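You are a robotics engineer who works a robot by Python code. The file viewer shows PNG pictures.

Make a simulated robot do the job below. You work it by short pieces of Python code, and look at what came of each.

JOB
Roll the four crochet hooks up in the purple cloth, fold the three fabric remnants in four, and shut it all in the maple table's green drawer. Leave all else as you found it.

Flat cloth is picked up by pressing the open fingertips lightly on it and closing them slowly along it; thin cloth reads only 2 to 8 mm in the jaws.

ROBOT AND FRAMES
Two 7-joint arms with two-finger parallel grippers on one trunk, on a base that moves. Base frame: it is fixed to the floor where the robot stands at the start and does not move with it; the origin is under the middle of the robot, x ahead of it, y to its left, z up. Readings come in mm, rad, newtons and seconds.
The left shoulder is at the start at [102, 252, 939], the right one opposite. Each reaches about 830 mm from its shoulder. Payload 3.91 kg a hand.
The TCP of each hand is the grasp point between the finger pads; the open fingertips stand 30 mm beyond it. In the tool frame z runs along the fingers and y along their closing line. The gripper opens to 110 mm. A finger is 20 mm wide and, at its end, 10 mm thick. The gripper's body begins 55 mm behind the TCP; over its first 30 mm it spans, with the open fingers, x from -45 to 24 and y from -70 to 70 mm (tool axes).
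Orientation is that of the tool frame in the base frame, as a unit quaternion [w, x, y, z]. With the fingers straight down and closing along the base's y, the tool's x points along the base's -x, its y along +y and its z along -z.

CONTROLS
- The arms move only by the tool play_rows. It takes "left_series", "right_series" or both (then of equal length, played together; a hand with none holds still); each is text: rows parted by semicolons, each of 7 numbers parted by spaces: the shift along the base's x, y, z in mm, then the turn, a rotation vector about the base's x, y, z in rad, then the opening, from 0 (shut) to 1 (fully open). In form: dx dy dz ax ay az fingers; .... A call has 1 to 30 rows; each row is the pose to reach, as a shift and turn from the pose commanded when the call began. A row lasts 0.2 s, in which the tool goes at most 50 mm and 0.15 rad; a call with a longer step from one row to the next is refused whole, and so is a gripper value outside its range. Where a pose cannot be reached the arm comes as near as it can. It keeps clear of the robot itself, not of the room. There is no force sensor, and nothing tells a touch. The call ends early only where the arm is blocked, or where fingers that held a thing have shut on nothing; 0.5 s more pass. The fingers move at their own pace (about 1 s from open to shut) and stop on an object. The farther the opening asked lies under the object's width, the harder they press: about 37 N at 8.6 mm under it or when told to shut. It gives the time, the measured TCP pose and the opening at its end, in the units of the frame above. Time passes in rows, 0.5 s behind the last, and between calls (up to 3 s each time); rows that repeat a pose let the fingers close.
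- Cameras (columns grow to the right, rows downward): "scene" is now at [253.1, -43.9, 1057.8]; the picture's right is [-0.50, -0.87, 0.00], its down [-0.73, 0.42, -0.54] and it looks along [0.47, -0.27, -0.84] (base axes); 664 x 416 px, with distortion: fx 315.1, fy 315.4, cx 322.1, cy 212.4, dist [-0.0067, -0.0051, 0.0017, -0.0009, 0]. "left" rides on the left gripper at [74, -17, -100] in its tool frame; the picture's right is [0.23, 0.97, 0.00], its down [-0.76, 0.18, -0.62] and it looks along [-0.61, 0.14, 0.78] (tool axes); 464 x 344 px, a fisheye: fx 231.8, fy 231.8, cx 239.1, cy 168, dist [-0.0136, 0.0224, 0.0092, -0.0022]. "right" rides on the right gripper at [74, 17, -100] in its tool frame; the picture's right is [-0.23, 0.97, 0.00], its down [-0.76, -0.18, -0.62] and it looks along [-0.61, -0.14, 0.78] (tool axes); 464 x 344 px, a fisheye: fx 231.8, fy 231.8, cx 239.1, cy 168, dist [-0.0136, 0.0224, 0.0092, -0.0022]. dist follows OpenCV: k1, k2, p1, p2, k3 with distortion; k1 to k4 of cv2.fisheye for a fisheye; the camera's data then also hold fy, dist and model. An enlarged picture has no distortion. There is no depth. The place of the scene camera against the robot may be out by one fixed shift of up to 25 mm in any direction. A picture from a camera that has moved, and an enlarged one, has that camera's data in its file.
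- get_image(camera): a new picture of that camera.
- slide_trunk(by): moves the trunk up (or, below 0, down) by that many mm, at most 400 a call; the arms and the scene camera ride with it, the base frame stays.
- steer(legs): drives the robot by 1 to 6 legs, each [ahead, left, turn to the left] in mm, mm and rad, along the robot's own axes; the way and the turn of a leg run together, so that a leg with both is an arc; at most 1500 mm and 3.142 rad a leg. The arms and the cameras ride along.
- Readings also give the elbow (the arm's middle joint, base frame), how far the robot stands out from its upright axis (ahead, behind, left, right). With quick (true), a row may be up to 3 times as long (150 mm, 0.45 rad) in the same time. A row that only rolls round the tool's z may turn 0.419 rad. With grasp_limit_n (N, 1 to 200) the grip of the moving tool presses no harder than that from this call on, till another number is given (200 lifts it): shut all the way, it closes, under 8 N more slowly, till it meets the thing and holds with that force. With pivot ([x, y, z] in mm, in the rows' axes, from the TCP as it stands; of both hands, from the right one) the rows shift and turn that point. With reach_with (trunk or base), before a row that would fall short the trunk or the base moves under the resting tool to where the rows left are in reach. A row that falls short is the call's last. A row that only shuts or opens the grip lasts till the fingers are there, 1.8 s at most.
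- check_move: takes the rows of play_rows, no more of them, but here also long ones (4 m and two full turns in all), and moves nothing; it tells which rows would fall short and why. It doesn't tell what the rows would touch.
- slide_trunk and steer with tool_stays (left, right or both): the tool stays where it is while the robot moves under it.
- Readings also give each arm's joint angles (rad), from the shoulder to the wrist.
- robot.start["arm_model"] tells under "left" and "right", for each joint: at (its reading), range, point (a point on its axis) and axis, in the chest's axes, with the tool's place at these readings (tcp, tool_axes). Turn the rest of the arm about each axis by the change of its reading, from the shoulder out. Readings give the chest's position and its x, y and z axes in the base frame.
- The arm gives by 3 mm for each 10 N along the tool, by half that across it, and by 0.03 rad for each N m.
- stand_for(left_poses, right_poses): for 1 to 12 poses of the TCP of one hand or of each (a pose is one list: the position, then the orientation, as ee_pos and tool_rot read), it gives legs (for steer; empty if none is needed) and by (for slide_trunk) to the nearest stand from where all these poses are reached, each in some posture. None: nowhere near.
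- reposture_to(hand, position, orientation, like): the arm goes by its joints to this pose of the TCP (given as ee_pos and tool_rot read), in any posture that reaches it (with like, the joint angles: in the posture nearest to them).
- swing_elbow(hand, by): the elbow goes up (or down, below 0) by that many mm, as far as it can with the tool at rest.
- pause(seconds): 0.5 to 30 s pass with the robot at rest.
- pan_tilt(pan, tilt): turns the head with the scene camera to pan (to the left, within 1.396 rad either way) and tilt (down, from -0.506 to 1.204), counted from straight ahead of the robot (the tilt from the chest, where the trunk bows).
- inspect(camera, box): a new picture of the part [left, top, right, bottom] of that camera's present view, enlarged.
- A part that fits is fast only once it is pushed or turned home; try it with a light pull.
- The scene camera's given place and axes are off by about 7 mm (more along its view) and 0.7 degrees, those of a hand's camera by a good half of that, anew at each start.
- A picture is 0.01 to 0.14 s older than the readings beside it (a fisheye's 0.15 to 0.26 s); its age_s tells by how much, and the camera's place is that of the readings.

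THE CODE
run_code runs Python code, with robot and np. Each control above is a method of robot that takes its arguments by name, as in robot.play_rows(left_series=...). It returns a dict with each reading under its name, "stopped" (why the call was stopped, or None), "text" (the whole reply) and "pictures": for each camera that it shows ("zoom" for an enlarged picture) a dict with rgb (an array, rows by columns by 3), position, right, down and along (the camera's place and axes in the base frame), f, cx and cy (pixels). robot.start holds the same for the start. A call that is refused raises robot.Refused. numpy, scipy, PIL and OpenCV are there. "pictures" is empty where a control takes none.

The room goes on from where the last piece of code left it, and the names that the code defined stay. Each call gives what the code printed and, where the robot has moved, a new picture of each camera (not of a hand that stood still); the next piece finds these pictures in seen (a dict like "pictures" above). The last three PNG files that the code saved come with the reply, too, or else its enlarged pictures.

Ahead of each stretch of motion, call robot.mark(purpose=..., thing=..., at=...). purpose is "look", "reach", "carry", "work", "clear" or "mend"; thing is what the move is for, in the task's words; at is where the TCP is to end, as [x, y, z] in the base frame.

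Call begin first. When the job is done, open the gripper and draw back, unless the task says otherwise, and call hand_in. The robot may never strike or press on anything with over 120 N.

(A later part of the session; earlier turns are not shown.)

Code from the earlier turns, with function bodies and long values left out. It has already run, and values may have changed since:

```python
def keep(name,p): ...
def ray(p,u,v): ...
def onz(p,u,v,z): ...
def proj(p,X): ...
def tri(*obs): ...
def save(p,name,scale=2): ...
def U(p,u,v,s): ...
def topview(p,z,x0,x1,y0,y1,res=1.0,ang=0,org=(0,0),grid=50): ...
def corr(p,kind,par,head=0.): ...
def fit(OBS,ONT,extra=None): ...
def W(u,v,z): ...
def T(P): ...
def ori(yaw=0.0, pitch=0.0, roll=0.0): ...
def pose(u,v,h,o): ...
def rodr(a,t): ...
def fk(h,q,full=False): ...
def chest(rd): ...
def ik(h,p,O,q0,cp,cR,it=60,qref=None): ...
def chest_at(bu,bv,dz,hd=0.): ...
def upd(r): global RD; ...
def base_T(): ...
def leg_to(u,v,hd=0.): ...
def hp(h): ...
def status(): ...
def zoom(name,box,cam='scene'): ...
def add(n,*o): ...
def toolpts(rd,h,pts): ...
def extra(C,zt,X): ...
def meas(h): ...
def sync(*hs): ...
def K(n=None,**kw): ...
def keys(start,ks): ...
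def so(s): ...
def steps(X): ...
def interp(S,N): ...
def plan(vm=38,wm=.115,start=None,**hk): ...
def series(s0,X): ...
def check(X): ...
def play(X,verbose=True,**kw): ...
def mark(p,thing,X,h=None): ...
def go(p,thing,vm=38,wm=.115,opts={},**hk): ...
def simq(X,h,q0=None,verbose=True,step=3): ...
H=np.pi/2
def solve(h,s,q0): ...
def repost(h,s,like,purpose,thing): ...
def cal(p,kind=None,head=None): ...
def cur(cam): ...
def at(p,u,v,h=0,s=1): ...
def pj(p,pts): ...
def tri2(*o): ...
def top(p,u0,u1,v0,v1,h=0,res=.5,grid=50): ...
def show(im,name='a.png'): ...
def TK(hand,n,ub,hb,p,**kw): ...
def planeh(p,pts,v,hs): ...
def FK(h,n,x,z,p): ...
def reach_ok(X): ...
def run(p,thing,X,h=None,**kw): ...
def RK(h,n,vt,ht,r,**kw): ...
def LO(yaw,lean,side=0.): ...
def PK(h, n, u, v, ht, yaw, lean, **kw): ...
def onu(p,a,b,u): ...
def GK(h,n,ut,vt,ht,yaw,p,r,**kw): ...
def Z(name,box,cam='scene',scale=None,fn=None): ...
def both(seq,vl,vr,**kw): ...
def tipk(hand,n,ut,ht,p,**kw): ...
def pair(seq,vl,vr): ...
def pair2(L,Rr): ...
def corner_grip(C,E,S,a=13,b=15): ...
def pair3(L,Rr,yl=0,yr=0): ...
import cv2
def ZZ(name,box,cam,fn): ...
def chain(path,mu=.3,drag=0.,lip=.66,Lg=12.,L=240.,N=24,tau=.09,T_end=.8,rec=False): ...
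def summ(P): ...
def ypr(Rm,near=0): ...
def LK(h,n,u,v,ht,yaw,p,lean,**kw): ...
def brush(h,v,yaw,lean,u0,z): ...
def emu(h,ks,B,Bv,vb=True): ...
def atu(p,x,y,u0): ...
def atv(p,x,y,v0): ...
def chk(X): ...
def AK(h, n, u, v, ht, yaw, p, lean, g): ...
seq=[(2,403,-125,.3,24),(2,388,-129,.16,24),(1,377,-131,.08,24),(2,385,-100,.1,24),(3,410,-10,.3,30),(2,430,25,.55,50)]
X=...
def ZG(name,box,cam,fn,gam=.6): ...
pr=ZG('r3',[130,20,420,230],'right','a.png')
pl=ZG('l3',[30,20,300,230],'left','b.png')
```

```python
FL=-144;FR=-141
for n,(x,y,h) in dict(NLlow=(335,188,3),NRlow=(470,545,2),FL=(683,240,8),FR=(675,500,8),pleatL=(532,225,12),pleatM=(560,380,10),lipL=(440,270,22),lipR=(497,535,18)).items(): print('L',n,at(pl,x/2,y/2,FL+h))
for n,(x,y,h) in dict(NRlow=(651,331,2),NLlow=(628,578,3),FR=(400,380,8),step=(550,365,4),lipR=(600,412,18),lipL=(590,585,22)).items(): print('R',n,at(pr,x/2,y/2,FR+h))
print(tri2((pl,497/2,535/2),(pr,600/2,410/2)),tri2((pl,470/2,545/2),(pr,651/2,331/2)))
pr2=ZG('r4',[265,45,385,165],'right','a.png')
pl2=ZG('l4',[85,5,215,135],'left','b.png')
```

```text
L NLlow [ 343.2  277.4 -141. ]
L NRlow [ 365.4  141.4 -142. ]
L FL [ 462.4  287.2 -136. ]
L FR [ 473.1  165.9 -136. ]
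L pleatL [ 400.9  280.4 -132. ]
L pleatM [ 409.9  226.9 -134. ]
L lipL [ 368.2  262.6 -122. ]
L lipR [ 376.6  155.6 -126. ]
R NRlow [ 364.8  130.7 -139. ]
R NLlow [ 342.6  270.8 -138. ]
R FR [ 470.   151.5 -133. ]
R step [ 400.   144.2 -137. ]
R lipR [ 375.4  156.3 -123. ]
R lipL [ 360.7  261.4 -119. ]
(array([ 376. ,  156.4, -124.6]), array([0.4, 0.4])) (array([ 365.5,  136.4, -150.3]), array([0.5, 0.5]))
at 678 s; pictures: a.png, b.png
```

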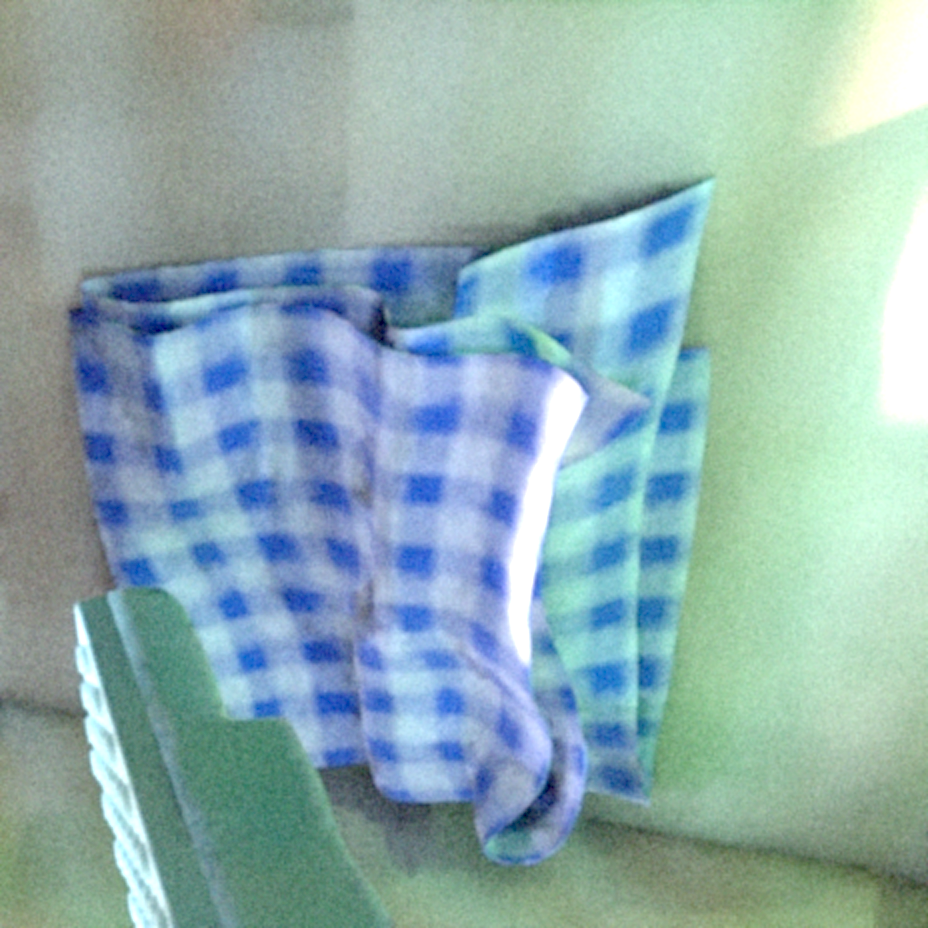

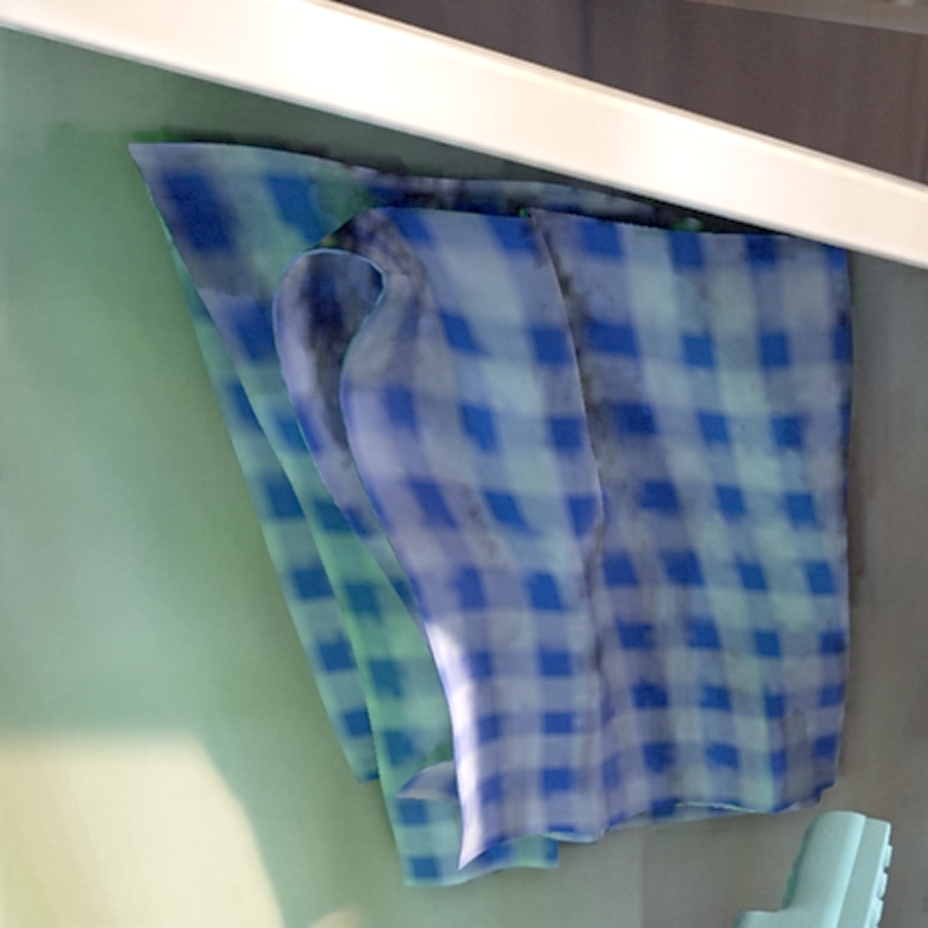

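```python
X=plan(left=[LK('left',3,425,236,-50,-H,.12,0,g=36),LK('left',3,424,238,-122,-H,-.05,0),LK('left',2,424,238,-138,-H,-.07,0),K(1)],
       right=[LK('right',3,440,0,35,H,.7,.2),LK('right',3,450,-110,35,H,.8,.15,g=70),LK('right',2,462,-170,22,H,.9,.15),K(1)])
run('work','gingham remnant',X,'left')
```

```text
left n 10 cmd [ 426.1  238.  -112.4] err [ 0.  -1.2  3.7] [ 0.002  0.005 -0.005] w 35.4 q [ 1.66  0.7  -2.    1.65  1.2  -0.96 -0.44]
right n 10 cmd [ 438.8 -174.5   38.8] err [-0.9 -0.  -0.6] [-0.001 -0.004 -0.002] w 70.4 q [ 0.93  0.89 -1.22  2.28 -0.16 -1.17 -0.18]
at 682 s; pictures: scene, right, left
```

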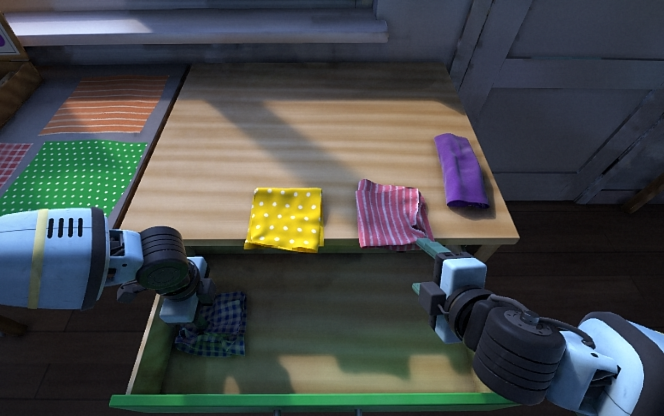

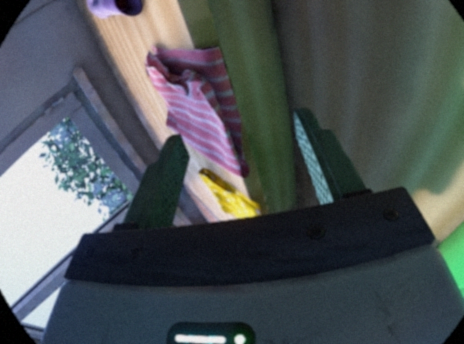

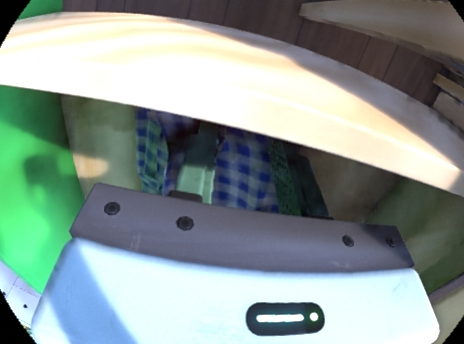

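```python
X=plan(left=[LK('left',3,413,238,-137,-H,-.04,0,g=58),LK('left',3,401,238,-137,-H,-.025,0,g=82),LK('left',1,401,238,-138.5,-H,0,0),K(1),LK('left',2,401,236,-100,-H,0,0),LK('left',3,420,190,0,-H,.2,0,g=70)])
run('work','gingham remnant',X,'left')
pl2=ZG('l4',[60,0,260,170],'left','b.png')
pg=ZG('s1',[160,275,270,375],'scene','c.png')
```

```text
left n 13 cmd [414.  190.   25.1] err [-0.4 -0.7 -0.4] [ 0.002 -0.005  0.001] w 70.2 q [ 1.83  0.79 -1.92  2.15  0.91 -1.23 -0.03]
at 685 s; pictures: scene, left, b.png, c.png
```

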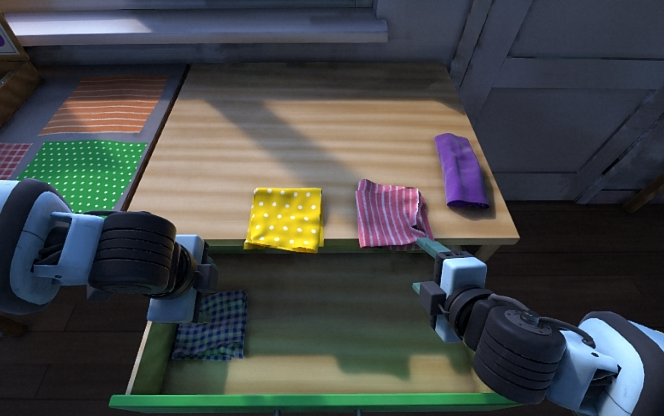

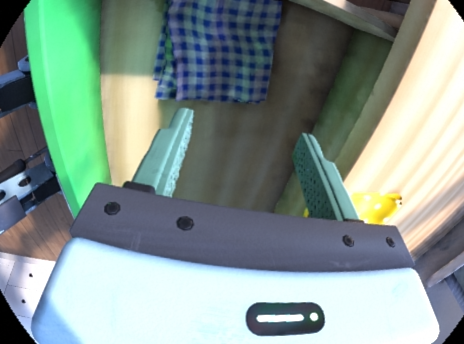

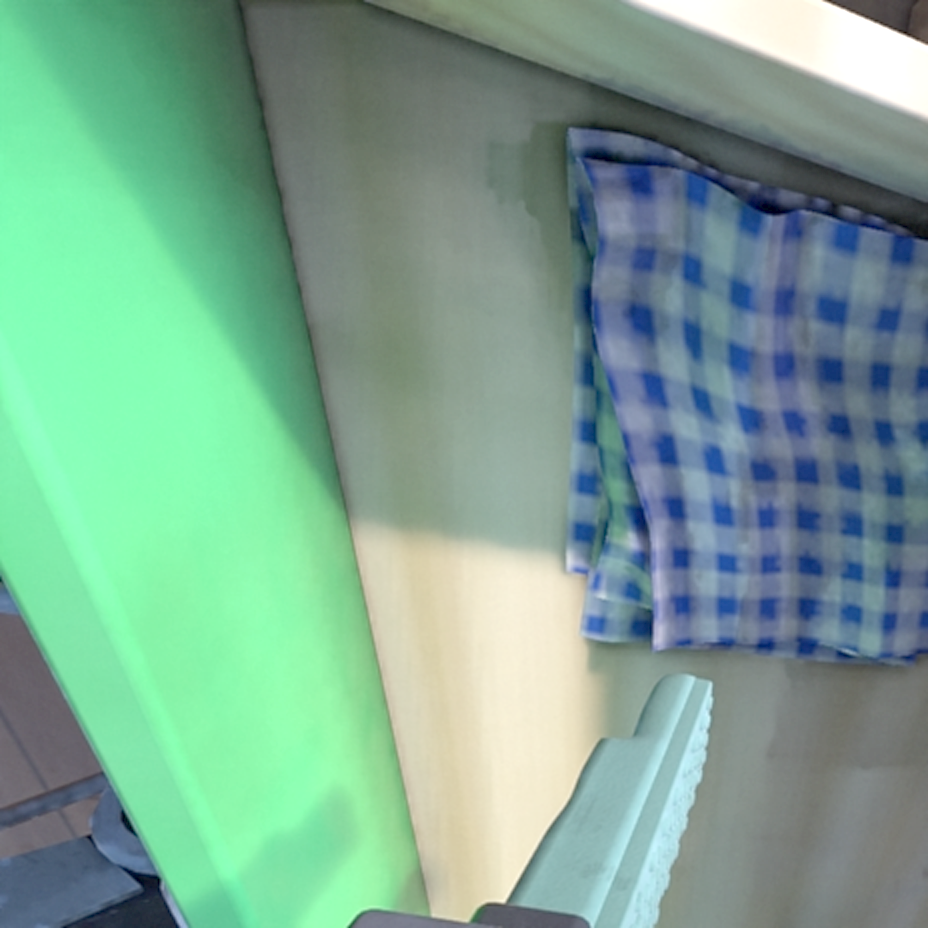

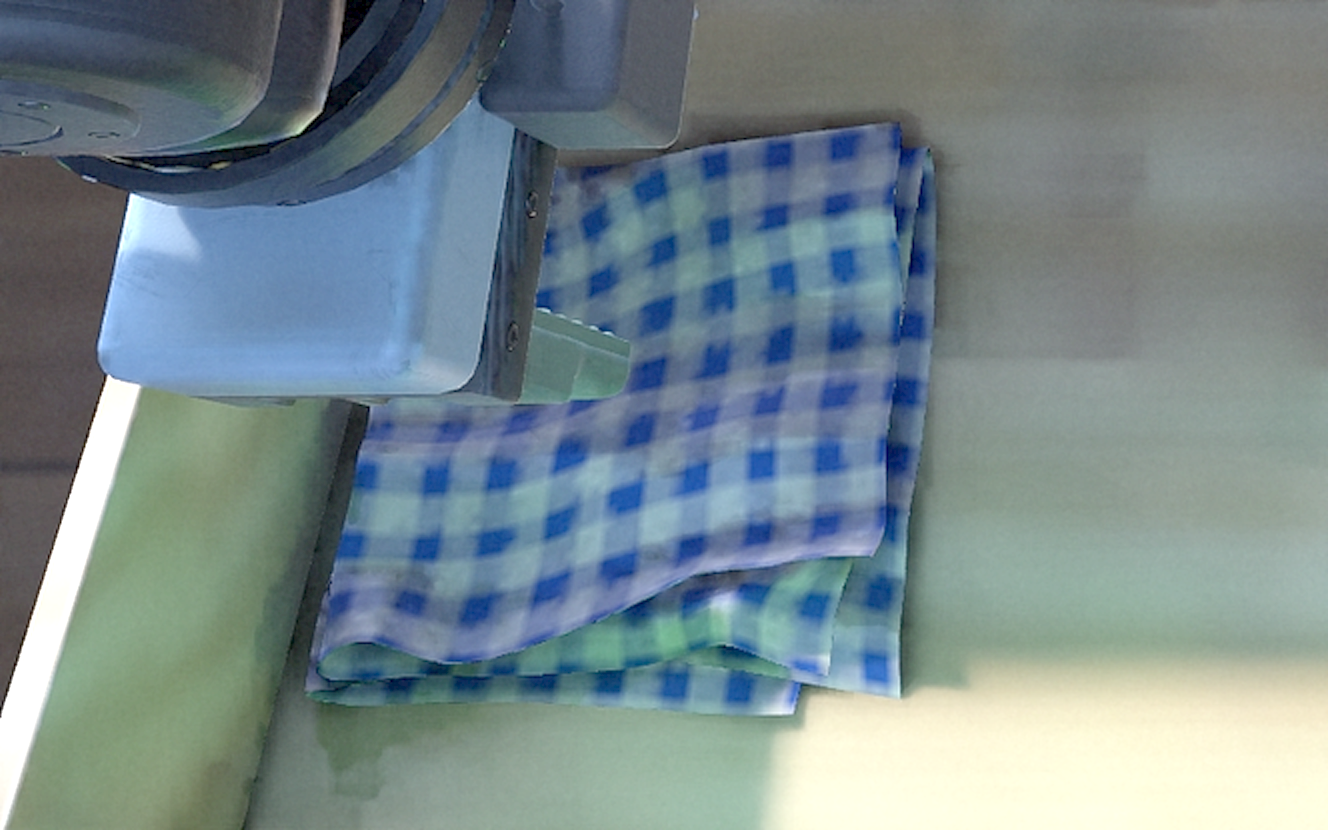

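```python
pp=ZG('s1',[340,170,450,260],'scene','a.png',1)
pr=ZG('r3',[120,20,290,200],'right','b.png',.8)
print([at(pg,x/2,y/2,-138) for x,y in [(902,697),(932,150),(305,692)]])
```

```text
[array([ 344.2,  142.7, -138. ]), array([ 472.2,  153.3, -138. ]), array([ 345.6,  277.5, -138. ])]
at 685 s; pictures: a.png, b.png
```

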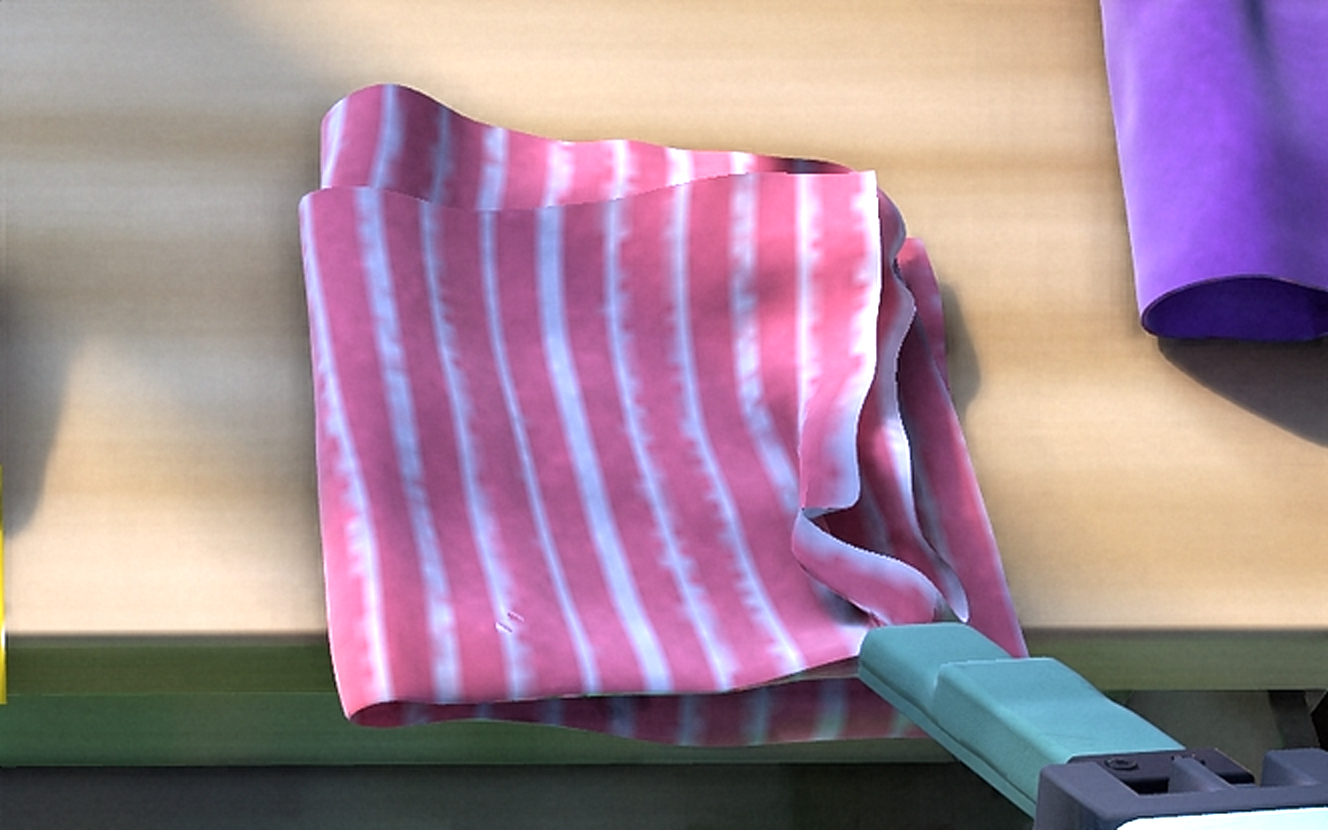

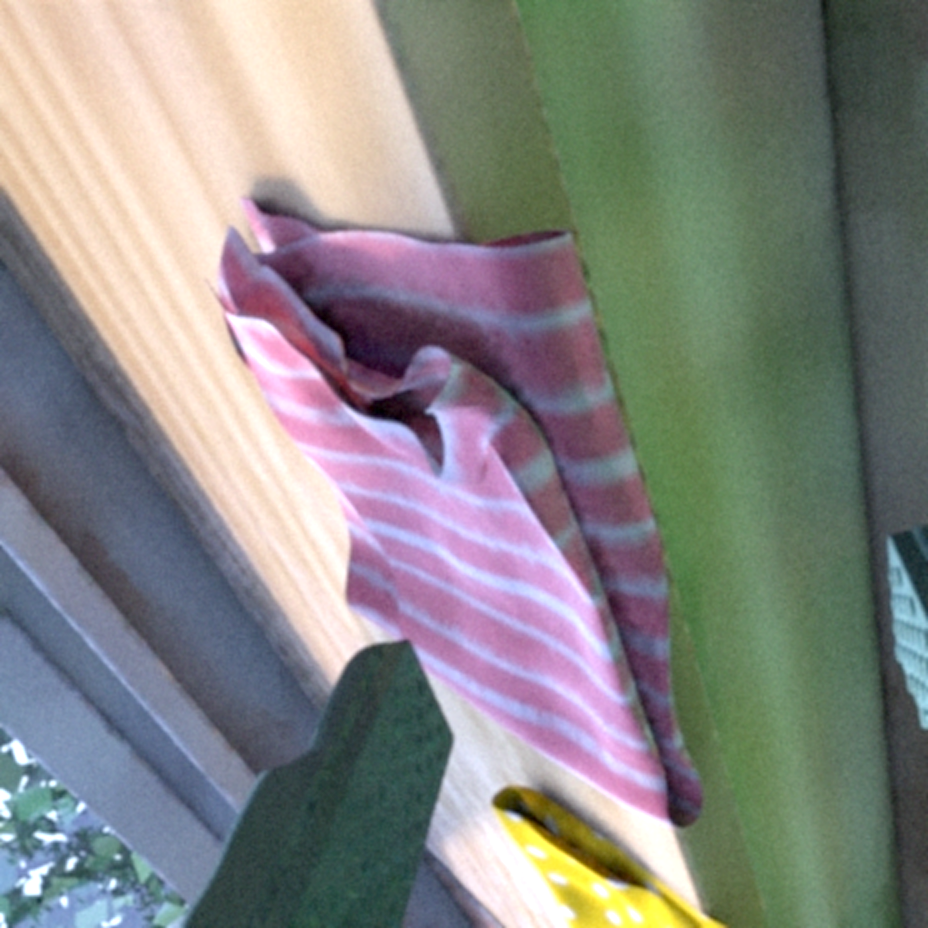

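```python
print('F2near',tri2((pp,358/2,722/2),(pr,690/2,820/2)),'NRlow',at(pr,572/2,232/2,-8),at(pp,720/2,745/2,-8))
print([at(pp,x/2,y/2,h) for x,y,h in [(590,695,10),(800,672,12),(860,655,12),(875,171,10),(385,85,12),(302,205,10),(920,240,2)]])
X=plan(left=[LK('left',4,445,50,35,-H,.6,-.3,g=70),LK('left',4,470,-75,20,-H,.95,-.45),LK('left',2,486,-90,2,-H,1.0,-.45)],
       right=[LK('right',4,472,-173,16,H,.95,.05,g=70),LK('right',4,482,-173,6,H,1.0,0),LK('right',2,486,-172,2,H,1.0,0)])
run('reach','pink remnant',X,'right')
pr=ZG('r3',[110,20,370,230],'right','a.png',.8)
pl=ZG('l3',[110,20,370,230],'left','b.png',.8)
```

```text
F2near (array([503.5, -76.9,  -0.7]), array([1.4, 1.4])) NRlow [ 497.6 -213.6   -8. ] [ 500.6 -148.4   -8. ]
[array([ 501.8, -119.9,   10. ]), array([ 505.6, -160.5,   12. ]), array([ 509.4, -172.8,   12. ]), array([ 633. , -198.4,   10. ]), array([656.7, -92.7,  12. ]), array([623.8, -72.2,  10. ]), array([ 620. , -207.9,    2. ])]
left n 10 cmd [463.3 -77.   12.3] err [-0.5 -0.8 -1.2] [ 0.003 -0.005  0.001] w 70.2 q [ 1.51  0.2  -1.92  1.77 -0.22 -1.15  0.37]
right n 10 cmd [ 460.8 -172.    16.6] err [-0.8 -0.8  0.1] [-0.008 -0.005 -0.004] w 70.4 q [ 0.9   0.76 -1.24  2.14 -0.37 -1.28 -0.14]
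at 688 s; pictures: scene, right, left, a.png, b.png
```

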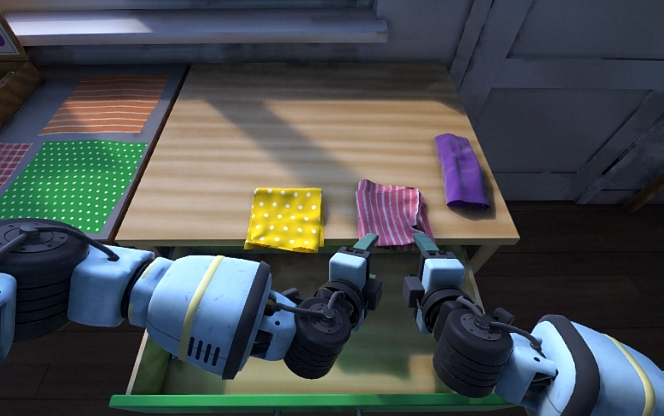

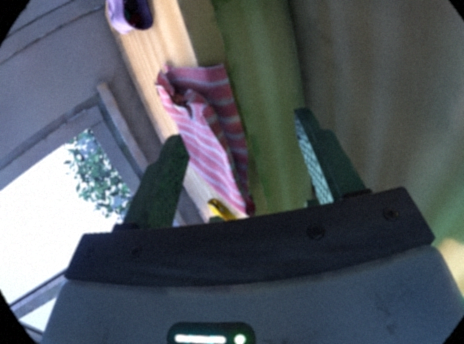

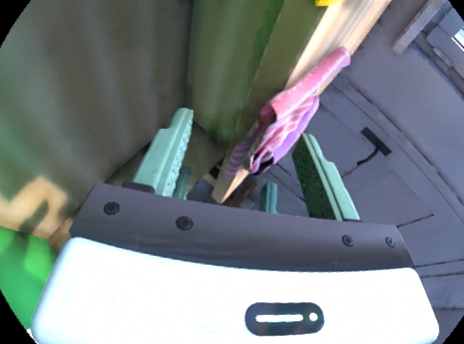

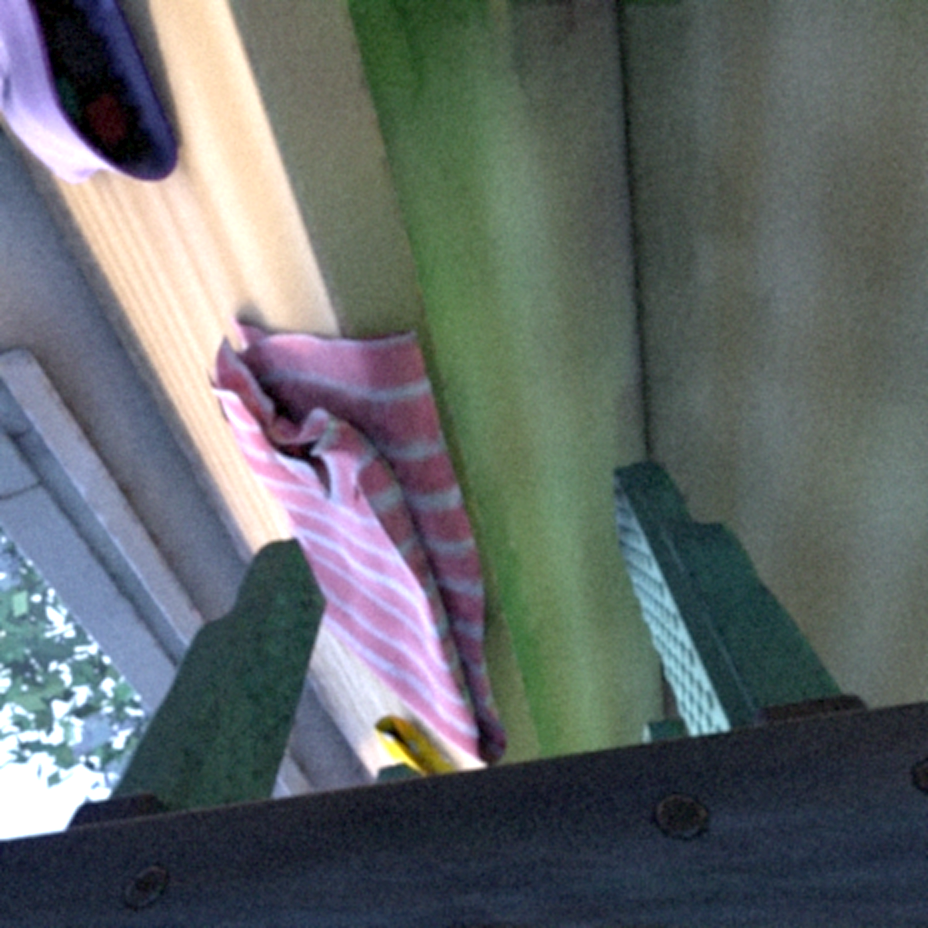

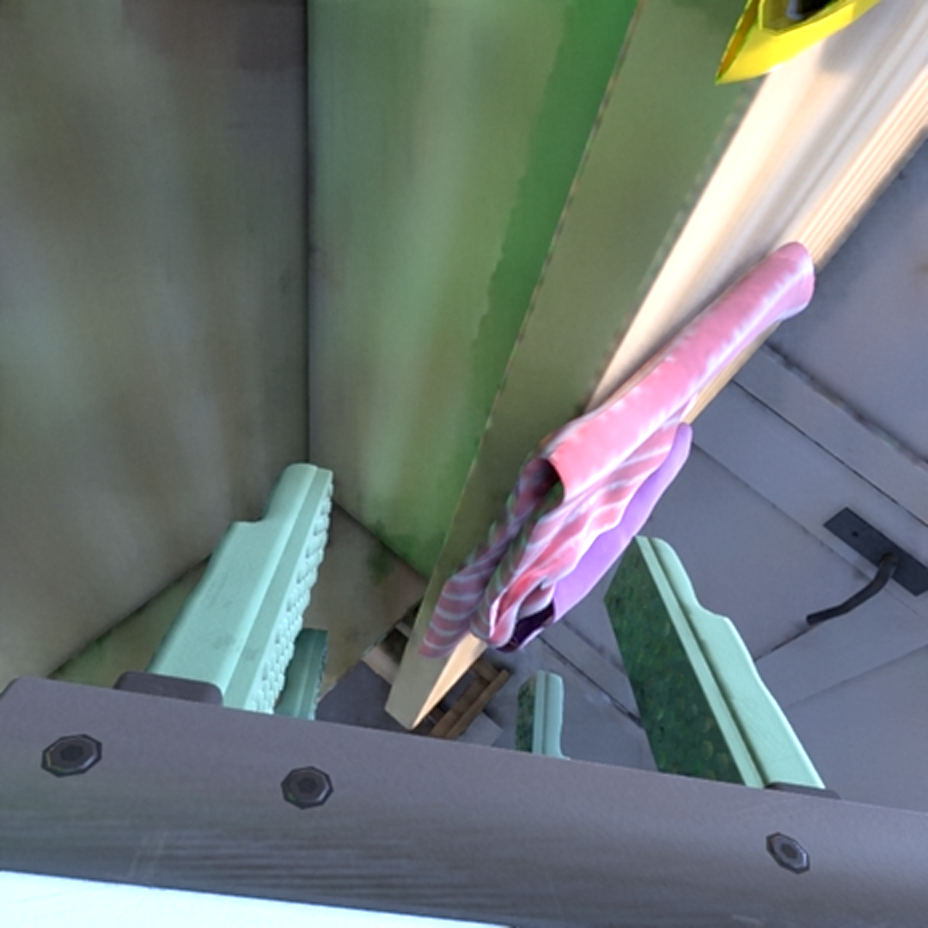

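```python
print('L edge',[atu(pl,x/2,y/2,525) for x,y in [(600,390),(750,100),(490,420),(635,5)]],'F2',atu(pl,548/2,470/2,504))
print('R edge',[atu(pr,x/2,y/2,525) for x,y in [(335,325),(232,5),(420,325)]])
sc=[(2,500,-30,70),(1,514.5,-26,66),(2,515.5,-8,50),(2,517,4,32),(2,525,13,8),(1,526,14,0)]
X=plan(right=[AK('right',n,u+2,-166,h,H,1.0,0,g) for n,u,h,g in sc]+[K(1)],left=[AK('left',n,u,-91,h,-H,1.0,-.45,g) for n,u,h,g in sc]+[K(1)])
chk(X)
```

```text
L edge [array([525. , -66.5,  -2.9]), array([525. ,  -9.4,  -3.3]), array([525. , -96. , -26.8]), array([525. ,  -7.4, -26.1])] F2 [504.  -74.9   0.1]
R edge [array([ 525. , -216.2,   -2.6]), array([ 525. , -270.7,   -3.6]), array([ 525. , -209.2,  -24.1])]
11 ok
at 688 s; pictures: scene
```

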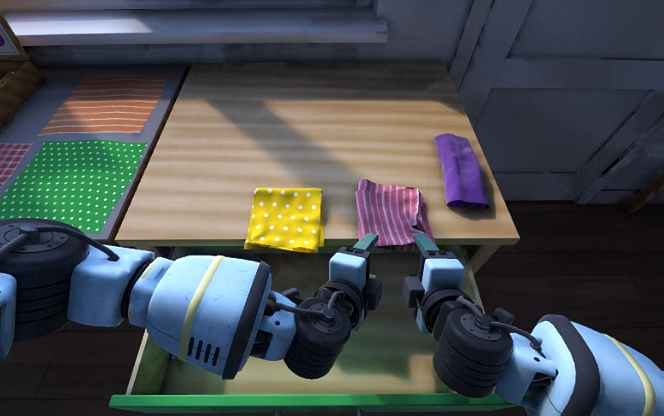

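```python
X=plan(right=[AK('right',n,u+2,-167,h,H,1.0,0,g) for n,u,h,g in sc]+[K(1)],left=[AK('left',n,u,-94,h,-H,1.0,-.45,g) for n,u,h,g in sc]+[K(1)])
run('reach','pink remnant',X,'right')
pr=ZG('r3',[130,30,350,200],'right','a.png',.8)
pl=ZG('l3',[140,30,360,200],'left','b.png',.8)
```

```text
right n 11 cmd [ 502.8 -167.    28.6] err [-1.3 -0.1 -0.6] [ 0.003 -0.004  0.003] w 2.6 q [ 0.98  0.71 -1.19  2.06 -0.27 -1.25 -0.2 ]
left n 11 cmd [503.3 -81.   24.3] err [-0.6 -0.6 -1.4] [ 0.007 -0.002  0.007] w 2.8 q [ 1.56  0.19 -1.88  1.69 -0.14 -1.06  0.35]
at 691 s; pictures: scene, right, left, a.png, b.png
```

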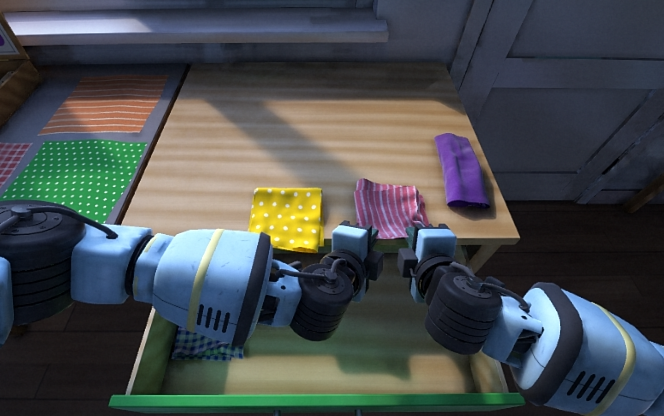

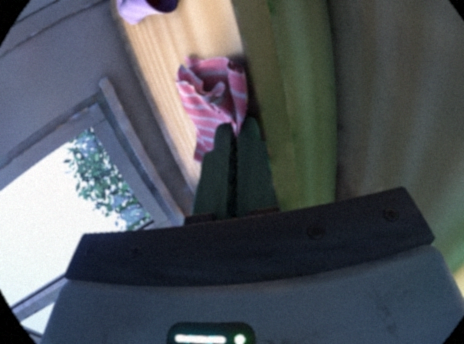

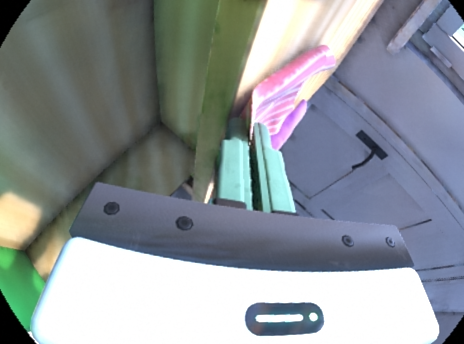

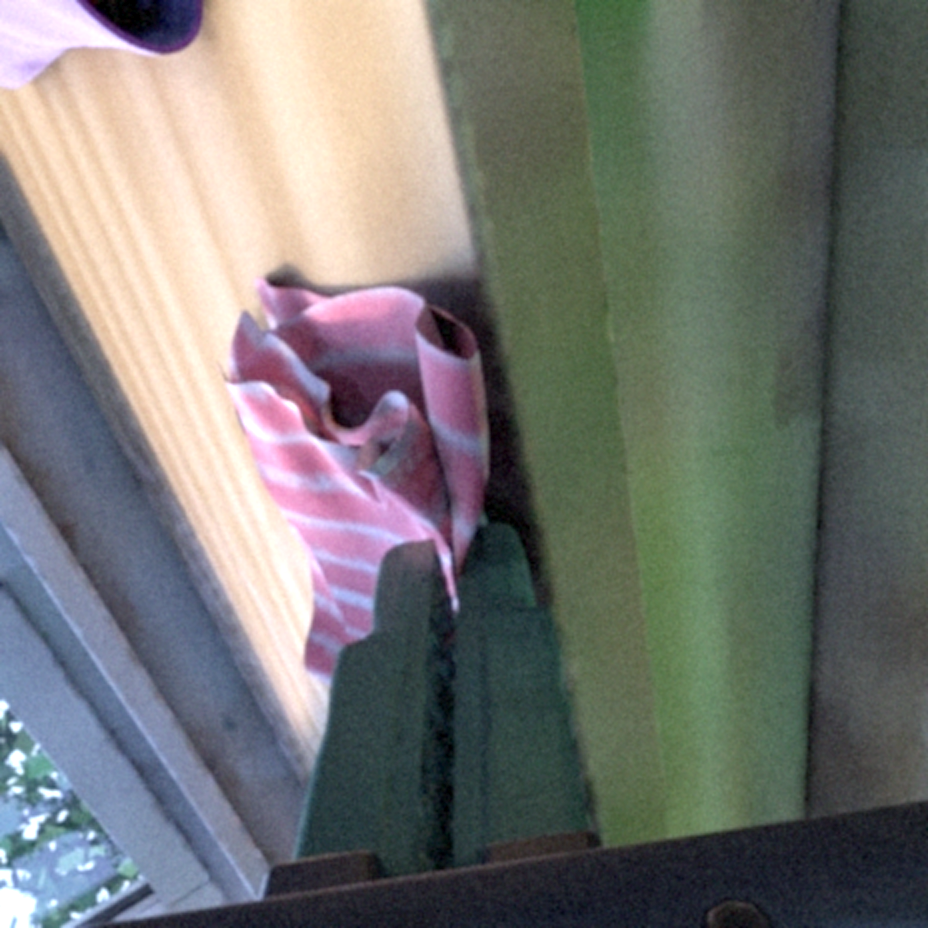

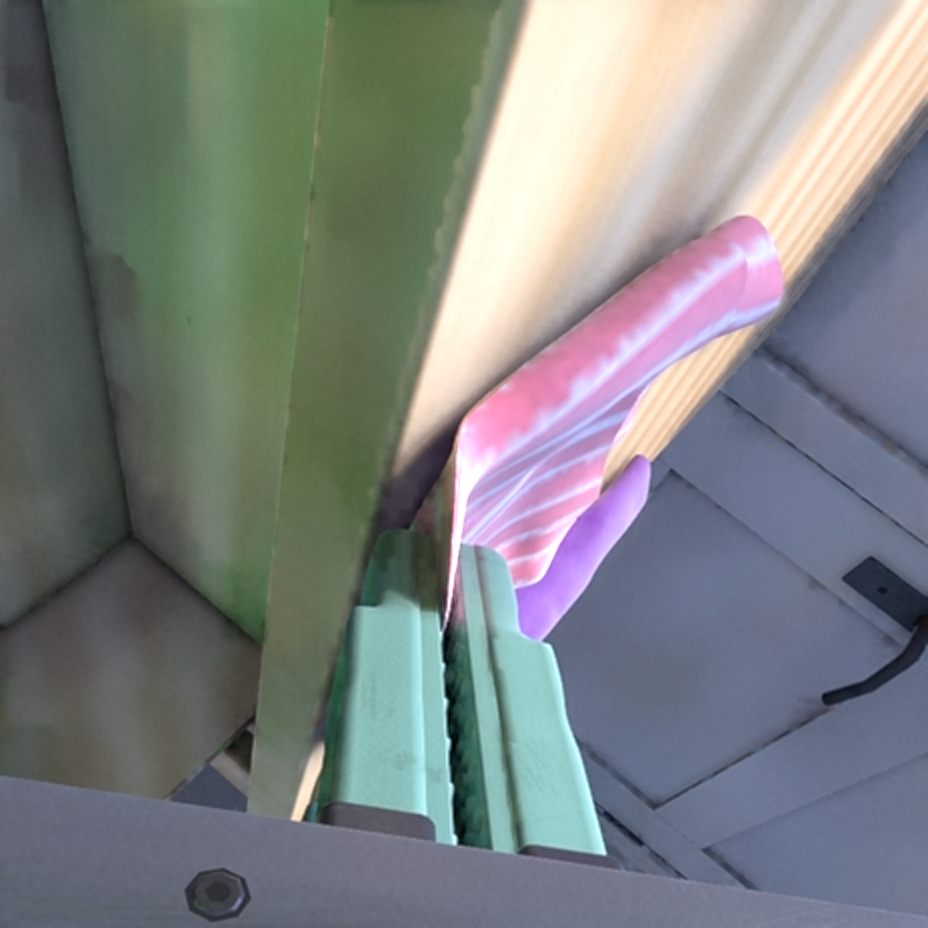

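```python
seq=[(2,515,-2,48,.93),(2,496,-8,88,.8),(2,470,-18,102,.68),(2,455,-30,85,.68),(2,460,-40,45,.75),(2,478,-42,8,.8)]
X=plan(right=[LK('right',n,u+2,-167+dv,h,H,p,0) for n,u,dv,h,p in seq],left=[LK('left',n,u,-94+dv,h,-H,p,-.45) for n,u,dv,h,p in seq])
run('carry','pink remnant',X,'right')
pr=ZG('r3',[110,0,400,230],'right','a.png',.8)
pl=ZG('l3',[80,0,370,230],'left','b.png',.8)
```

```text
right n 12 cmd [ 458.5 -209.    27.3] err [-1.6 -0.1 -0.8] [-0.001 -0.002 -0.001] w 2.6 q [ 0.93  0.87 -1.13  2.21 -0.03 -1.29 -0.27]
left n 12 cmd [ 458.6 -123.    22.5] err [-0.4 -0.5 -1.1] [-0.006 -0.003  0.   ] w 2.8 q [ 1.57  0.08 -1.87  1.7   0.1  -1.11  0.32]
at 695 s; pictures: scene, right, left, a.png, b.png
```

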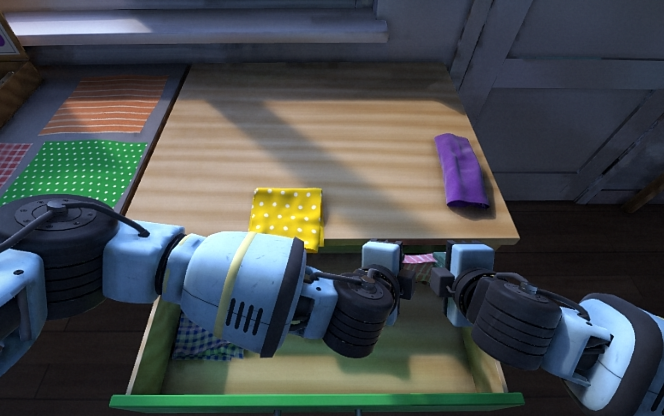

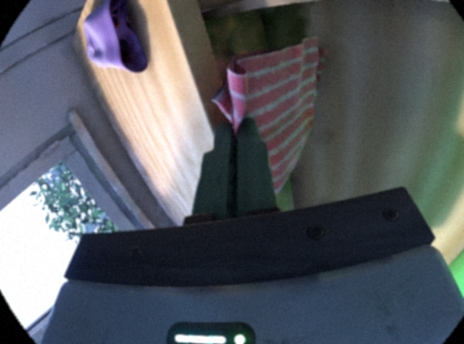

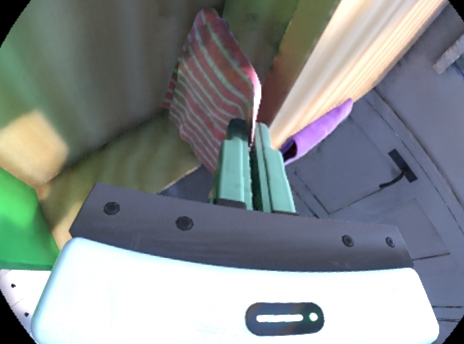

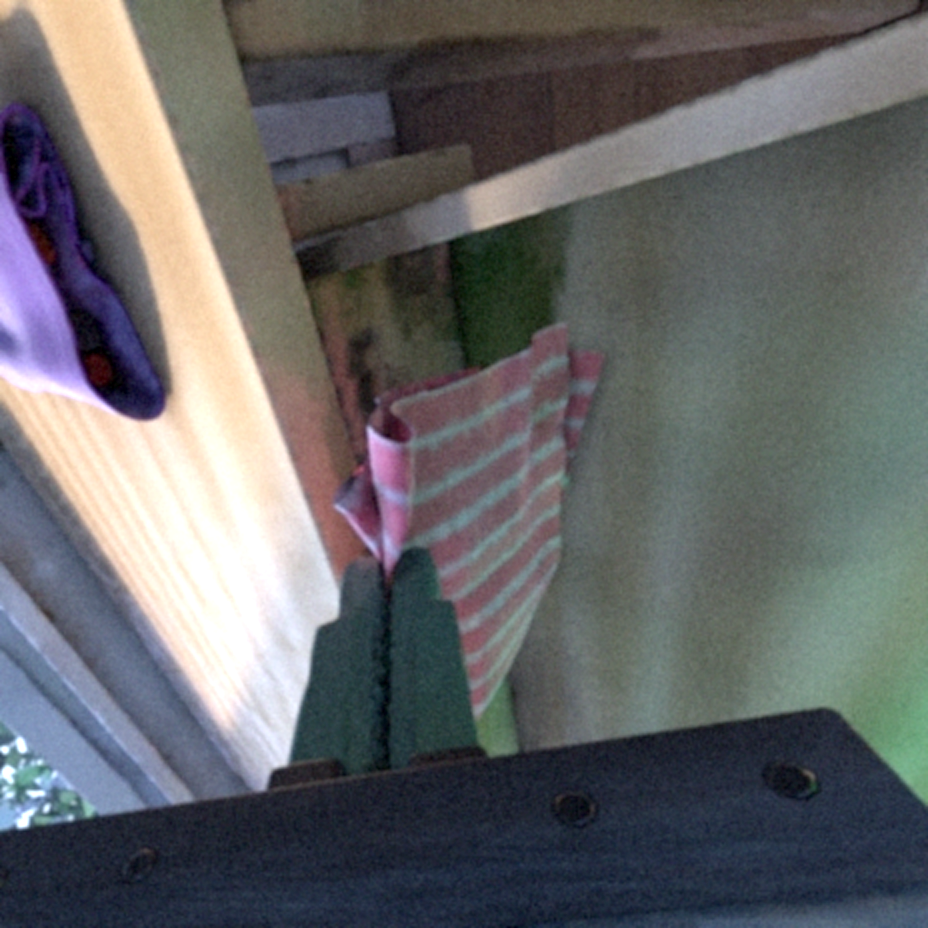

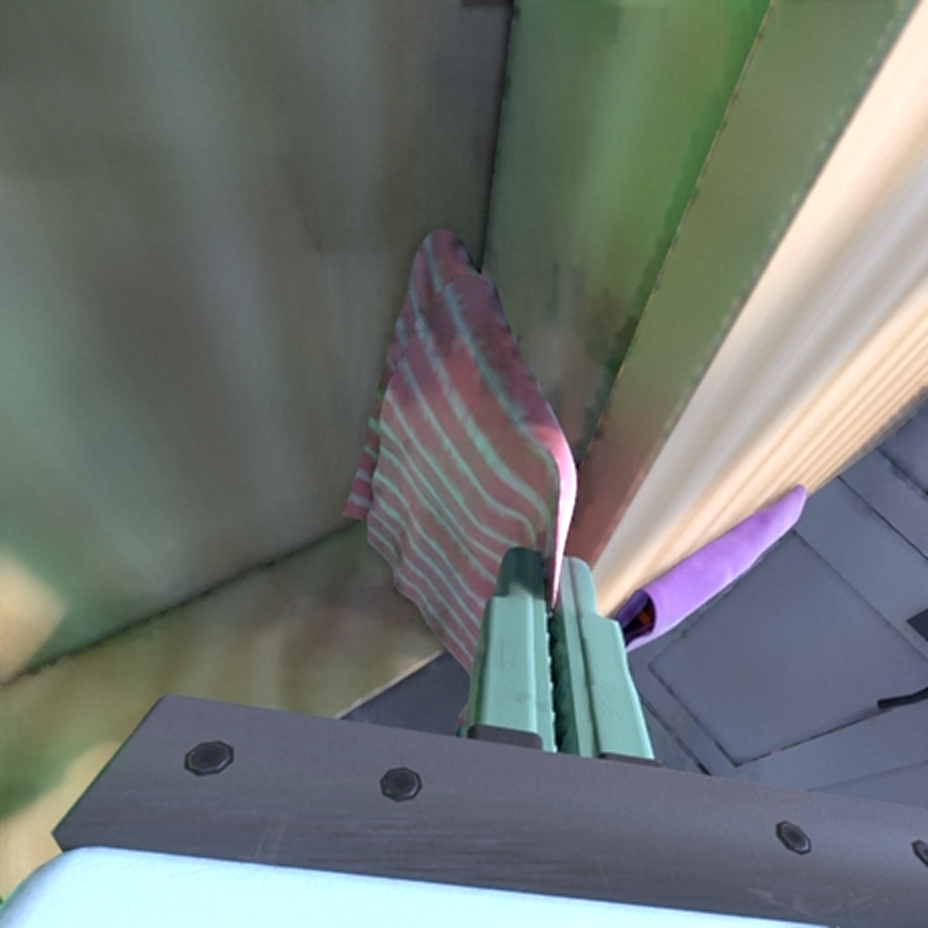

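```python
print('inner',tri2((pr,603/2,352/2),(pl,346/2,515/2)),'outer',tri2((pr,565/2,325/2),(pl,369/2,541/2)),'outer up',tri2((pr,532/2,347/2),(pl,398/2,590/2)),'F1',tri2((pr,392/2,405/2),(pl,470/2,680/2)))
print('leftbottom',[atv(pl,440/2,232/2,v0) for v0 in (-120,-130,-140)])
print('wall',[at(pr,x/2,y/2,-41) for x,y in [(470,232),(925,95)]])
```

```text
inner (array([ 481.7, -233.9, -119.3]), array([2.6, 2.6])) outer (array([ 487.7, -246.1, -107.1]), array([3.9, 3.9])) outer up (array([ 481.9, -247. ,  -74.9]), array([1.9, 1.9])) F1 (array([ 482.4, -250. ,  -13.8]), array([1.5, 1.5]))
leftbottom [array([ 537. , -120. , -127.2]), array([ 549.4, -130. , -143.7]), array([ 561.8, -140. , -160.1])]
wall [array([ 475.6, -278.5,  -41. ]), array([ 398.4, -277.9,  -41. ])]
at 695 s; pictures: none, as the robot has not moved
```

```python
seq=[(2,493,3,.8),(3,493,2,.8),(1,462,-26,.7),(1,434,-58,.57),(1,413,-88,.45),(1,398,-111,.33),(1,389,-124,.24)]
X=plan(right=[LK('right',n,u+1,-209,h-1,H,p,0) for n,u,h,p in seq],left=[LK('left',n,u,-136,h,-H,p,-.45) for n,u,h,p in seq])
run('carry','pink remnant',X,'right')
pl=ZG('l3',[80,20,400,230],'left','b.png',.7)
pg=ZG('s1',[360,250,500,370],'scene','c.png',.7)
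```

```text
right n 10 cmd [ 382.9 -209.   -97.5] err [-0.4 -0.3  1.5] [-0.001 -0.004  0.001] w 2.8 q [ 0.92  0.8  -1.2   1.98  0.45 -1.29 -0.41]
left n 10 cmd [ 382.6 -123.  -102.1] err [-1.  -0.9 -0. ] [0.001 0.003 0.001] w 2.8 q [ 1.43  0.05 -1.9   1.47  0.58 -0.81  0.22]
at 698 s; pictures: scene, right, left, b.png, c.png
```

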